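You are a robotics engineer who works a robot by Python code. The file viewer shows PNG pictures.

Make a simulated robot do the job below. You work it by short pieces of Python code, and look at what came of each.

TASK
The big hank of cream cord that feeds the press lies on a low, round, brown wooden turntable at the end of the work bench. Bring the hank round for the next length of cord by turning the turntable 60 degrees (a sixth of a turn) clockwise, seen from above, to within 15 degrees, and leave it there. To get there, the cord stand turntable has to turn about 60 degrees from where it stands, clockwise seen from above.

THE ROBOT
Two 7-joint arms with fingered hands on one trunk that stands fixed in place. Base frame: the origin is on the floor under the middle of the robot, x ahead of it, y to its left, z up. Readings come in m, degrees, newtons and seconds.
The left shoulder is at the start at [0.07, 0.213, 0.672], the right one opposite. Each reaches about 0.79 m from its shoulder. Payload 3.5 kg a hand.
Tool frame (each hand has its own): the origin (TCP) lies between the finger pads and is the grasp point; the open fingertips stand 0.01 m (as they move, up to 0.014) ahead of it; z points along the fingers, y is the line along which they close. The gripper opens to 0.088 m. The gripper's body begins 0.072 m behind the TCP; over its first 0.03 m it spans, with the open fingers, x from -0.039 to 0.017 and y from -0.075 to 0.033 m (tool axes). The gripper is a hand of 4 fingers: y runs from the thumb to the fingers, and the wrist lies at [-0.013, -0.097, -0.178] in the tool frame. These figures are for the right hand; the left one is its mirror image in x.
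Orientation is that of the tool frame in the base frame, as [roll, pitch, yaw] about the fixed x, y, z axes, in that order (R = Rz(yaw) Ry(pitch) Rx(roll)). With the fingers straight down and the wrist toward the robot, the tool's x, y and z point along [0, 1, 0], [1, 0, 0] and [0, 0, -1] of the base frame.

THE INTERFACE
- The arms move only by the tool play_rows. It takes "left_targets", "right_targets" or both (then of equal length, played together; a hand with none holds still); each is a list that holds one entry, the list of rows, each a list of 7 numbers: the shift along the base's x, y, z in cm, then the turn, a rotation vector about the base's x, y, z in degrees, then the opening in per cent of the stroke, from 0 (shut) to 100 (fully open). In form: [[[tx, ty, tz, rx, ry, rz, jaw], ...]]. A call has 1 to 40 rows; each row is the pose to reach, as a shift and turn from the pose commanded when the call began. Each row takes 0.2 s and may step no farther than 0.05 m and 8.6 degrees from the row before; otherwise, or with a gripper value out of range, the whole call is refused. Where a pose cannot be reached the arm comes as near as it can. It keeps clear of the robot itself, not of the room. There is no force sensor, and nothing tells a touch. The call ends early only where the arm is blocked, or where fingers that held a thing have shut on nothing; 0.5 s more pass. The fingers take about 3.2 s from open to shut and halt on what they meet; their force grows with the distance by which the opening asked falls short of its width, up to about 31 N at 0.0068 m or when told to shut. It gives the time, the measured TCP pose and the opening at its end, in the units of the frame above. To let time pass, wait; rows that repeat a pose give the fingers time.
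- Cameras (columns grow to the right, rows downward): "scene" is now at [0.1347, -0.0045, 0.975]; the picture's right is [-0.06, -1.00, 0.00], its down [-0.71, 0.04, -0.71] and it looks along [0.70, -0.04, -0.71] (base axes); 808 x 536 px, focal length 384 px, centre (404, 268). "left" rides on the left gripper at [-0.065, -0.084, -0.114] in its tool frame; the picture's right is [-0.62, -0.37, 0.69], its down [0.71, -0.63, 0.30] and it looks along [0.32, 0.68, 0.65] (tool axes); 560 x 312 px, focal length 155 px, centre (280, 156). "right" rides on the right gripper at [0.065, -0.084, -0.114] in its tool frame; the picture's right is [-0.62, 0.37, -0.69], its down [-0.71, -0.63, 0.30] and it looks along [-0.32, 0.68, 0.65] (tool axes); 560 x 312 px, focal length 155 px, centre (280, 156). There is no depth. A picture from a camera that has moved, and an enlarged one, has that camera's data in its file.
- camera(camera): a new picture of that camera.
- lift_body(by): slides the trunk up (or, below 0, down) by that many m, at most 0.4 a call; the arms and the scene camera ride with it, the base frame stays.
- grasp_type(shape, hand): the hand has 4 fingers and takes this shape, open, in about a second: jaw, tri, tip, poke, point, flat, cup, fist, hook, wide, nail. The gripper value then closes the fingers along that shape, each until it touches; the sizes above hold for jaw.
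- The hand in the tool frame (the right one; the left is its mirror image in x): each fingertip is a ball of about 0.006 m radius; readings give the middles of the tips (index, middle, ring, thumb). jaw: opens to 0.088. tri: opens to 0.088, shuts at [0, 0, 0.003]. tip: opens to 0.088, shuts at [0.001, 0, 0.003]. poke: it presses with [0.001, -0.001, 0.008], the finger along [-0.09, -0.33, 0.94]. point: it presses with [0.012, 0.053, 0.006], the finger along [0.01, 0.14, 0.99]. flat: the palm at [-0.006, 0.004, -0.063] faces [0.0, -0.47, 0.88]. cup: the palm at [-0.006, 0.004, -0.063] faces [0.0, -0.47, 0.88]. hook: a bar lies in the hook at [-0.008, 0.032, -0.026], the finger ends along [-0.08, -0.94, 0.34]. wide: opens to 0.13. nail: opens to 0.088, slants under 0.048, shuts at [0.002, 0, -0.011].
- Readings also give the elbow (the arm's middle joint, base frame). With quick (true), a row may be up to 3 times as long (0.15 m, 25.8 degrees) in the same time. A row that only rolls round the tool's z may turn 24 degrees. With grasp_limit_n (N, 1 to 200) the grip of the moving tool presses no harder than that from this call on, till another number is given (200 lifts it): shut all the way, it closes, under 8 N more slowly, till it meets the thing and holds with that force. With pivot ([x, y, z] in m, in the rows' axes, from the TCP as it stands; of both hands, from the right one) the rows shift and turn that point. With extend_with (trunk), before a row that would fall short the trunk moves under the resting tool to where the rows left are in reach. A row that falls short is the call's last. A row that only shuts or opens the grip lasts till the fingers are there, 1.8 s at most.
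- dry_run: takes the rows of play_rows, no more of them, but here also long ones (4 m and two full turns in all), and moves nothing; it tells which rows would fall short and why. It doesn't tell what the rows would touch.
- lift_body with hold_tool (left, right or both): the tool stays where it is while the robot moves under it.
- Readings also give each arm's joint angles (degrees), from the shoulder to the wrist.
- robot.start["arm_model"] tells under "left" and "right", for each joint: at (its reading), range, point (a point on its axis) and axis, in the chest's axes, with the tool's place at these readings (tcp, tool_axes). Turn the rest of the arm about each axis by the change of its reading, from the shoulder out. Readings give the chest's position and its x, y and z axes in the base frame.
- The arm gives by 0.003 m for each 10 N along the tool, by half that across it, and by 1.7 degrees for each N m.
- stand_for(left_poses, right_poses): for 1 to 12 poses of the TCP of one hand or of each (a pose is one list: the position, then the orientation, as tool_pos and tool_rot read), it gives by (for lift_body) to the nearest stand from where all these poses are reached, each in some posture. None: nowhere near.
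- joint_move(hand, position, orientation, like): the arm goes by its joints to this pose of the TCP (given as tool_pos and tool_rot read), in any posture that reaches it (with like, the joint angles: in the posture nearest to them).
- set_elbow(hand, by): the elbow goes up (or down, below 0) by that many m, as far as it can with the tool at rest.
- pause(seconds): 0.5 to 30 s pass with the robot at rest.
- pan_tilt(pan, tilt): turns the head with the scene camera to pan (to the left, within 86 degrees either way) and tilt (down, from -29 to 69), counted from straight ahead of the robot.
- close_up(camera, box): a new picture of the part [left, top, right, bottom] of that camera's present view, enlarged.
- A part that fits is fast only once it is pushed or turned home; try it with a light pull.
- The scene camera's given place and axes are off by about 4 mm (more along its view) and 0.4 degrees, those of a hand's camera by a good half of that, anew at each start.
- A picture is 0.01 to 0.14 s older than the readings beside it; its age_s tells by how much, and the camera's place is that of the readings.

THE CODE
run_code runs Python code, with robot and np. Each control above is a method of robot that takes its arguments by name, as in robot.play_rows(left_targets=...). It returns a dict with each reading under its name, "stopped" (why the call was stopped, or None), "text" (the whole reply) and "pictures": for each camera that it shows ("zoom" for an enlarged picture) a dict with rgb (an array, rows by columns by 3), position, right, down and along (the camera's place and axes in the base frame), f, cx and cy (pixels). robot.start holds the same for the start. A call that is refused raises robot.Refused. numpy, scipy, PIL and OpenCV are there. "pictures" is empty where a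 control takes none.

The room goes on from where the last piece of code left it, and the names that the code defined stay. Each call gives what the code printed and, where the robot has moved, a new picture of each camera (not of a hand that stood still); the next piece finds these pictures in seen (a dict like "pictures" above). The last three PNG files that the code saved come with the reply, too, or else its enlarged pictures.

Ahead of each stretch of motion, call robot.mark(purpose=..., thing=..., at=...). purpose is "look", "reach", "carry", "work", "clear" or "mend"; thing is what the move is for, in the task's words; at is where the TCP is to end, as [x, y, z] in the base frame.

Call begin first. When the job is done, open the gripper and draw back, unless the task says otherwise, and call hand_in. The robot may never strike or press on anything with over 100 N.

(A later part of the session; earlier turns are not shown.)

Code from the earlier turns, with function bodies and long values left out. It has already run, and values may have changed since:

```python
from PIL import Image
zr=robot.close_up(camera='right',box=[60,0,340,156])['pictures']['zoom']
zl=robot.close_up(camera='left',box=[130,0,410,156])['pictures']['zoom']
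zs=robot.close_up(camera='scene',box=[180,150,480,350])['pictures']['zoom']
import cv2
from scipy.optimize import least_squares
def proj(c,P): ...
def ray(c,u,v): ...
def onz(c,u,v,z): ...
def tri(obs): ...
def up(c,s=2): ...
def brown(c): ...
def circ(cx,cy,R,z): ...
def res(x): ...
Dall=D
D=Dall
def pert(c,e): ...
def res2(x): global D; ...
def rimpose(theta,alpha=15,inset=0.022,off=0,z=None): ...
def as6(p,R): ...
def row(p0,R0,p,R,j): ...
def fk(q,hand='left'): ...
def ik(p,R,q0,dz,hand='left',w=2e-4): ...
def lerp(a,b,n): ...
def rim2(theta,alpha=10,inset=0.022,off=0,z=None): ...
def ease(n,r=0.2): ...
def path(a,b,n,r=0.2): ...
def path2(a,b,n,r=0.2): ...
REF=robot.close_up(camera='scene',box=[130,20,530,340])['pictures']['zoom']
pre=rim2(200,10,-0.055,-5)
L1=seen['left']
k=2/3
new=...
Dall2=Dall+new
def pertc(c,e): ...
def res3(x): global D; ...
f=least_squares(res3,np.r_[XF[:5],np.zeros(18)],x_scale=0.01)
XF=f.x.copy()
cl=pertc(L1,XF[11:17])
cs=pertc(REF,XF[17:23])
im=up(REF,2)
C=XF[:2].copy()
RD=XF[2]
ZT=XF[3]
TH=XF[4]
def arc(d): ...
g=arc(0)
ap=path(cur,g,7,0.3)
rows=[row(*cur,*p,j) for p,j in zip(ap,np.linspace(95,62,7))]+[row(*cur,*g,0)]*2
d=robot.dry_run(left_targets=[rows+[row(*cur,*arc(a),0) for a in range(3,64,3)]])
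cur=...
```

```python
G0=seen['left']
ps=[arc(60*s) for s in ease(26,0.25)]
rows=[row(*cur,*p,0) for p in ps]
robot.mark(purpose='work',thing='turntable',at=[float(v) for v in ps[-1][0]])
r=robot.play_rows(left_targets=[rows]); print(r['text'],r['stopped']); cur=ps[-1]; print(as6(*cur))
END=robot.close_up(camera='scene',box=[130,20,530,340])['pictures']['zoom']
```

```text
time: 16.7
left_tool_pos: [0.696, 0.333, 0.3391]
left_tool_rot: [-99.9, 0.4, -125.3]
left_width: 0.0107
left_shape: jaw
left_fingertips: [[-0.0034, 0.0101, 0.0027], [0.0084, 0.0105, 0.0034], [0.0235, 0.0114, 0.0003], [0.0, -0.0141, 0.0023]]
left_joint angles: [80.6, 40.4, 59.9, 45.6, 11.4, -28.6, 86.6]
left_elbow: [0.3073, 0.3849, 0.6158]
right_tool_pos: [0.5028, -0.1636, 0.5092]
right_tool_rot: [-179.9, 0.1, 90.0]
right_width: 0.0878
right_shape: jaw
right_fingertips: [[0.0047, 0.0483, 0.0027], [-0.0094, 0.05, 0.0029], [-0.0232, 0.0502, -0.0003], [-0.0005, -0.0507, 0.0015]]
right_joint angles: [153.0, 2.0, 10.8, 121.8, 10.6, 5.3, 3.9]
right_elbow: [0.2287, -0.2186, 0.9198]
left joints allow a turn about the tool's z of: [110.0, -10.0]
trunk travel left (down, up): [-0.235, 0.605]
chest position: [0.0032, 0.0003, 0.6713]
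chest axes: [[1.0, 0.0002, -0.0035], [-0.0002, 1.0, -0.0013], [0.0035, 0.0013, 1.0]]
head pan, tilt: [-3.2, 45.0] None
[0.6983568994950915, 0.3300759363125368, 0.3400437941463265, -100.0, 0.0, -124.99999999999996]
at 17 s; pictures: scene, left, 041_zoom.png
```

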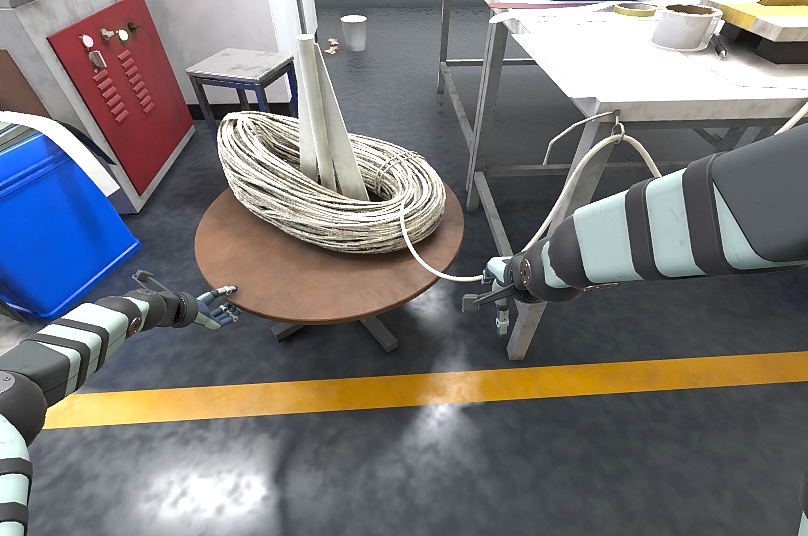

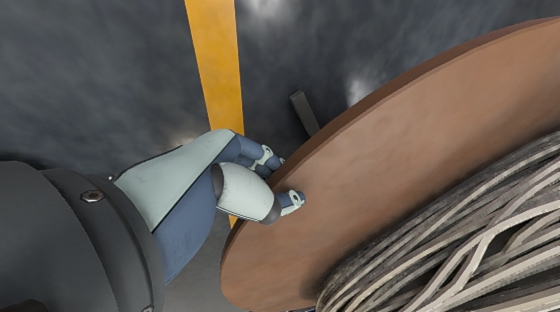

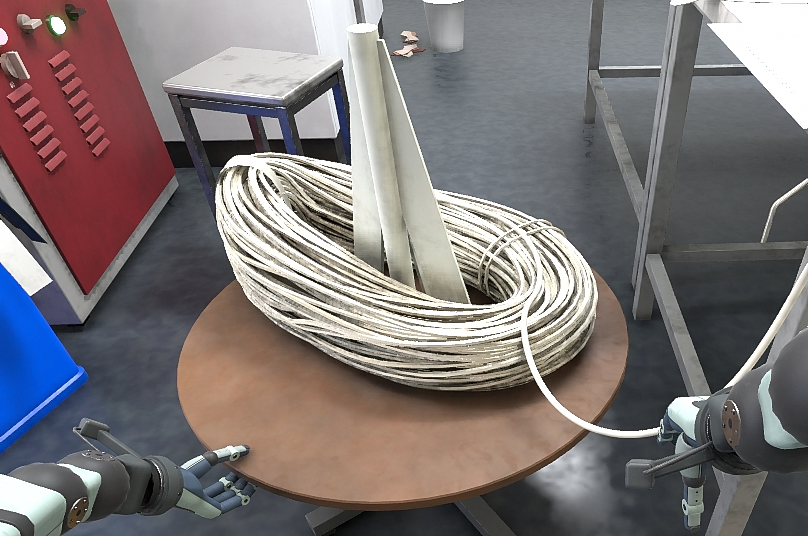

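```python
def polar(c,e,z,rr,aa):
    cc=pertc(c,e); A,Rr=np.meshgrid(np.radians(aa),rr)
    uv=proj(cc,np.stack([C[0]+Rr*np.cos(A),C[1]+Rr*np.sin(A),z+0*A],-1).reshape(-1,3)).reshape(*A.shape,2).astype(np.float32)
    return cv2.remap(c['rgb'],uv[...,0]-.5,uv[...,1]-.5,cv2.INTER_LINEAR).astype(float)
def feat(a):
    g=np.log(a[...,0]+1)-np.log(a[...,2]+1)
    g=cv2.GaussianBlur(g,(0,0),1.2)-cv2.GaussianBlur(g,(0,0),7); return (g-g.mean())/g.std()
def angle(E):
    rr=np.arange(0.24,0.325,0.002); aa=np.arange(212,270,0.4); e=XF[17:23]
    a=feat(polar(REF,e,ZT,rr,aa)); ds=np.arange(0,90,0.5)
    sc=np.array([np.mean(a*feat(polar(E,e,ZT,rr,aa-d))) for d in ds]); i=np.argsort(-sc)[:6]
    return list(zip(ds[i],np.round(sc[i],2)))
print(angle(END))
for z in (0.52,0.55,0.58):
    a=onz(pertc(REF,XF[17:23]),170,259,z)[:2]-C; b=onz(pertc(END,XF[17:23]),246,161,z)[:2]-C
    print(z,np.linalg.norm(a),np.linalg.norm(b),np.degrees(np.arctan2(a[1],a[0])-np.arctan2(b[1],b[0])))
```

```text
[(np.float64(59.5), np.float64(0.59)), (np.float64(60.0), np.float64(0.56)), (np.float64(59.0), np.float64(0.53)), (np.float64(60.5), np.float64(0.41)), (np.float64(58.5), np.float64(0.39)), (np.float64(61.0), np.float64(0.24))]
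0.52 0.28671532634920444 0.33559834437087993 53.76039884748569
0.55 0.2758220404244543 0.272969135605634 57.928237810175354
0.58 0.2765376006462527 0.21723575386659016 58.517702067354705
at 17 s; pictures: none, as the robot has not moved
```

```python
out=rim2(142,10,-0.10,3,z=0.35)
ps=path(cur,out,8,0.3)
rows=[row(*cur,*cur,55)]+[row(*cur,*p,j) for p,j in zip(ps,np.linspace(61,100,8))]
d=robot.dry_run(left_targets=[rows]); print(d['text'])
if 'every row' in d['text']:
    robot.mark(purpose='clear',thing='turntable',at=[float(v) for v in out[0]])
    r=robot.play_rows(left_targets=[rows]); print(r['text'],r['stopped']); cur=out
    E2=robot.close_up(camera='scene',box=[130,20,530,340])['pictures']['zoom']; print(angle(E2))
    Image.fromarray(up(robot.camera(camera='right')['pictures']['right'])).save('right_end.png')
    Image.fromarray(E2['rgb']).save('scene_end.png')
```

```text
every row is in reach
left fingertips at the last pose, as now bent (base frame): [[0.604, 0.407, 0.34], [0.598, 0.397, 0.339], [0.586, 0.387, 0.34], [0.605, 0.402, 0.364]]
time: 20.5
left_tool_pos: [0.6009, 0.4064, 0.3515]
left_tool_rot: [-99.9, 0.1, -125.1]
left_width: 0.0826
left_shape: jaw
left_fingertips: [[-0.0047, 0.0478, 0.0033], [0.009, 0.0495, 0.004], [0.0232, 0.0508, 0.0008], [0.0004, -0.0497, 0.001]]
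left_joint angles: [87.9, 63.2, 55.7, 69.8, 12.0, -24.6, 78.9]
left_elbow: [0.2199, 0.466, 0.6486]
right_tool_pos: [0.5028, -0.1637, 0.5091]
right_tool_rot: [-179.9, 0.1, 90.0]
right_width: 0.0878
right_shape: jaw
right_fingertips: [[0.0047, 0.0483, 0.0027], [-0.0094, 0.05, 0.0029], [-0.0232, 0.0502, -0.0003], [-0.0005, -0.0507, 0.0015]]
right_joint angles: [152.9, 2.1, 10.7, 121.8, 10.6, 5.3, 3.9]
right_elbow: [0.2311, -0.2187, 0.9236]
left joints allow a turn about the tool's z of: [120.0, -40.0]
trunk travel left (down, up): [-0.235, 0.605]
chest position: [0.0029, 0.0004, 0.6713]
chest axes: [[1.0, 0.0, -0.003], [0.0, 1.0, -0.0014], [0.003, 0.0014, 1.0]]
head pan, tilt: [-3.2, 45.0] None
[(np.float64(59.5), np.float64(0.61)), (np.float64(60.0), np.float64(0.56)), (np.float64(59.0), np.float64(0.55)), (np.float64(60.5), np.float64(0.41)), (np.float64(58.5), np.float64(0.4)), (np.float64(58.0), np.float64(0.24))]
at 21 s; pictures: scene, left, right_end.png, scene_end.png
```

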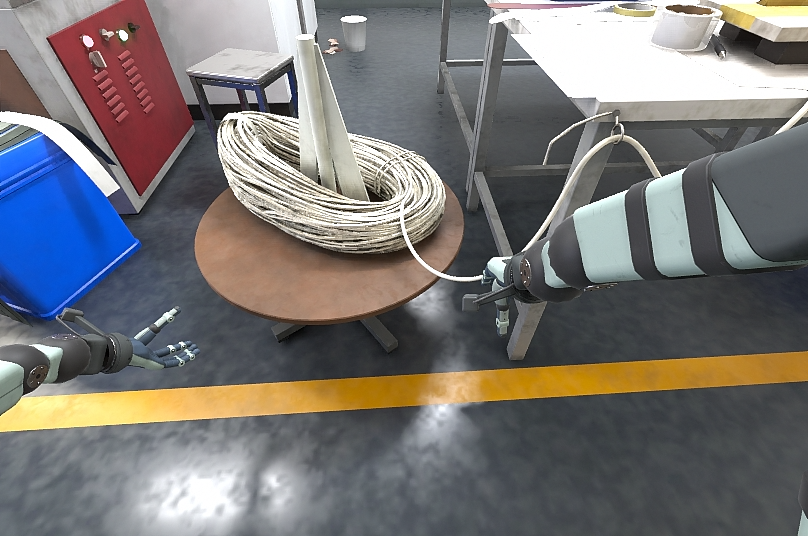

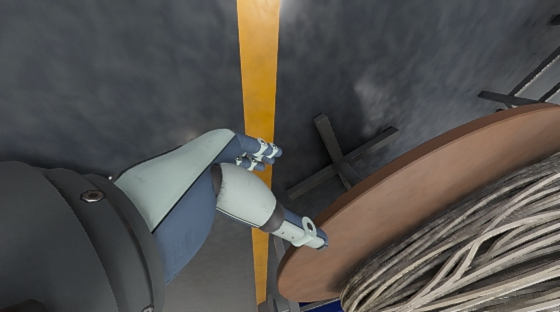

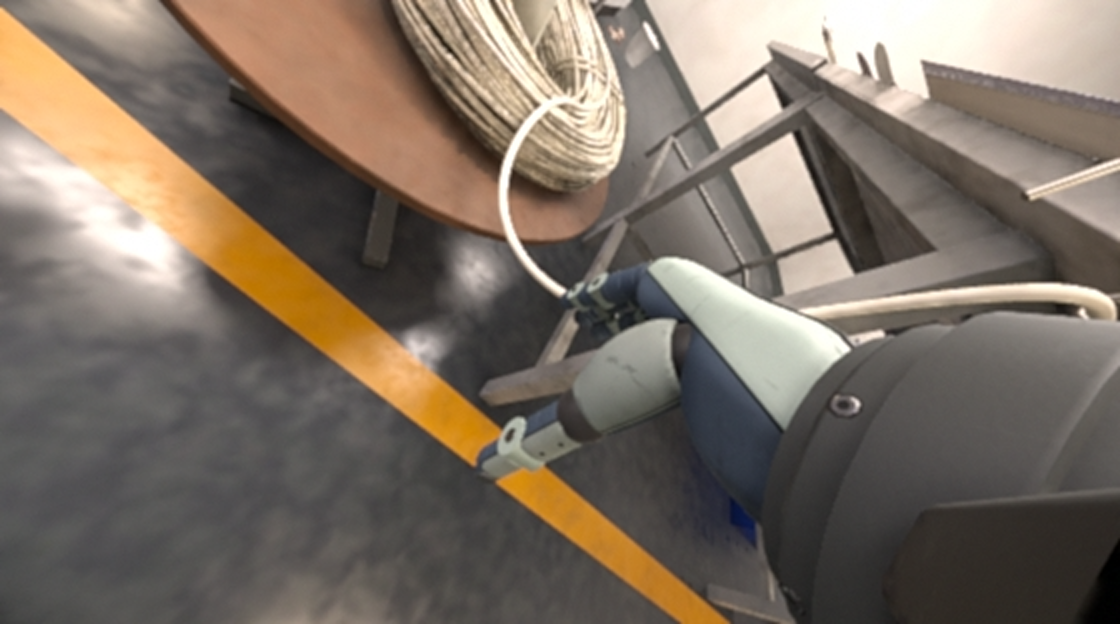

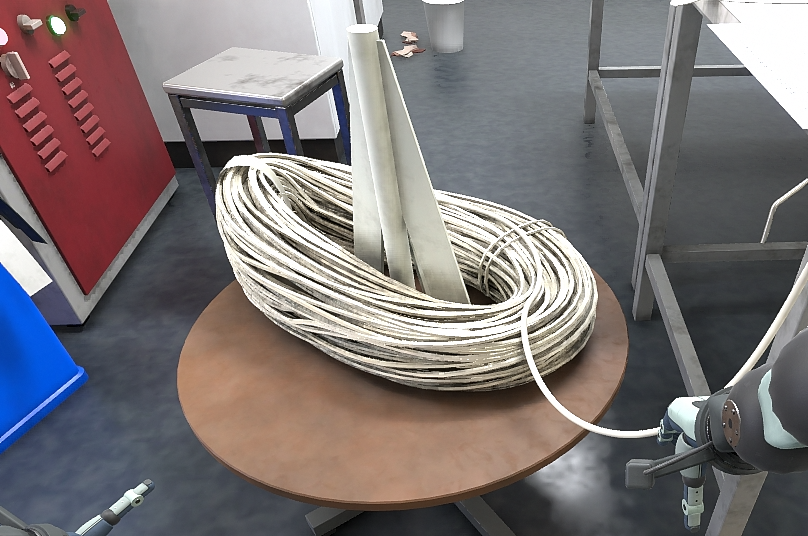

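```python
cr=pertc(robot.camera(camera='right')['pictures']['right'],XF[5:11]); cs=pertc(E2,XF[17:23])
def dens(p): 
    p=np.array(p,float); t=np.linspace(0,len(p)-1,200); return np.stack([np.interp(t,range(len(p)),p[:,i]) for i in (0,1)],1)
sc=dens([(528,300),(523,330),(530,365),(548,398),(575,420),(605,432),(635,435),(660,431),(700,413),(735,383),(770,335),(795,295),(807,262)])
tip=np.array([0.553,-0.164,0.506])
for u,v in [(520,135),(503,190),(510,232),(532,268),(560,292),(810,313),(900,302)]:
    best=min((tri([(cr,u/2,v/2),(cs,*q)]) for q in sc),key=lambda t:np.abs(t[1]).sum())
    print((u,v),best[0],best[1],'to fingers',round(np.linalg.norm(best[0]-tip),3))
```

```text
(520, 135) [ 0.765 -0.043  0.424] [array([0.1, 0. ]), array([-0.1,  0.1])] to fingers 0.258
(503, 190) [ 0.604 -0.084  0.481] [array([-0.1, -0. ]), array([ 0. , -0.1])] to fingers 0.098
(510, 232) [ 3.873 -0.277 -2.406] [array([-0., -0.]), array([-0., -0.])] to fingers 4.417
(532, 268) [ 0.616 -0.145  0.442] [array([-0., -0.]), array([0., 0.])] to fingers 0.092
(560, 292) [ 0.597 -0.169  0.466] [array([0., 0.]), array([-0.1,  0. ])] to fingers 0.06
(810, 313) [ 0.657 -0.303  0.6  ] [array([0. , 0.1]), array([-0.2, -0.1])] to fingers 0.197
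(900, 302) [ 0.627 -0.285  0.646] [array([0. , 0.1]), array([-0.2, -0. ])] to fingers 0.199
at 21 s; pictures: none, as the robot has not moved
```

Request:
hand_in()

```text
Handed in.
```

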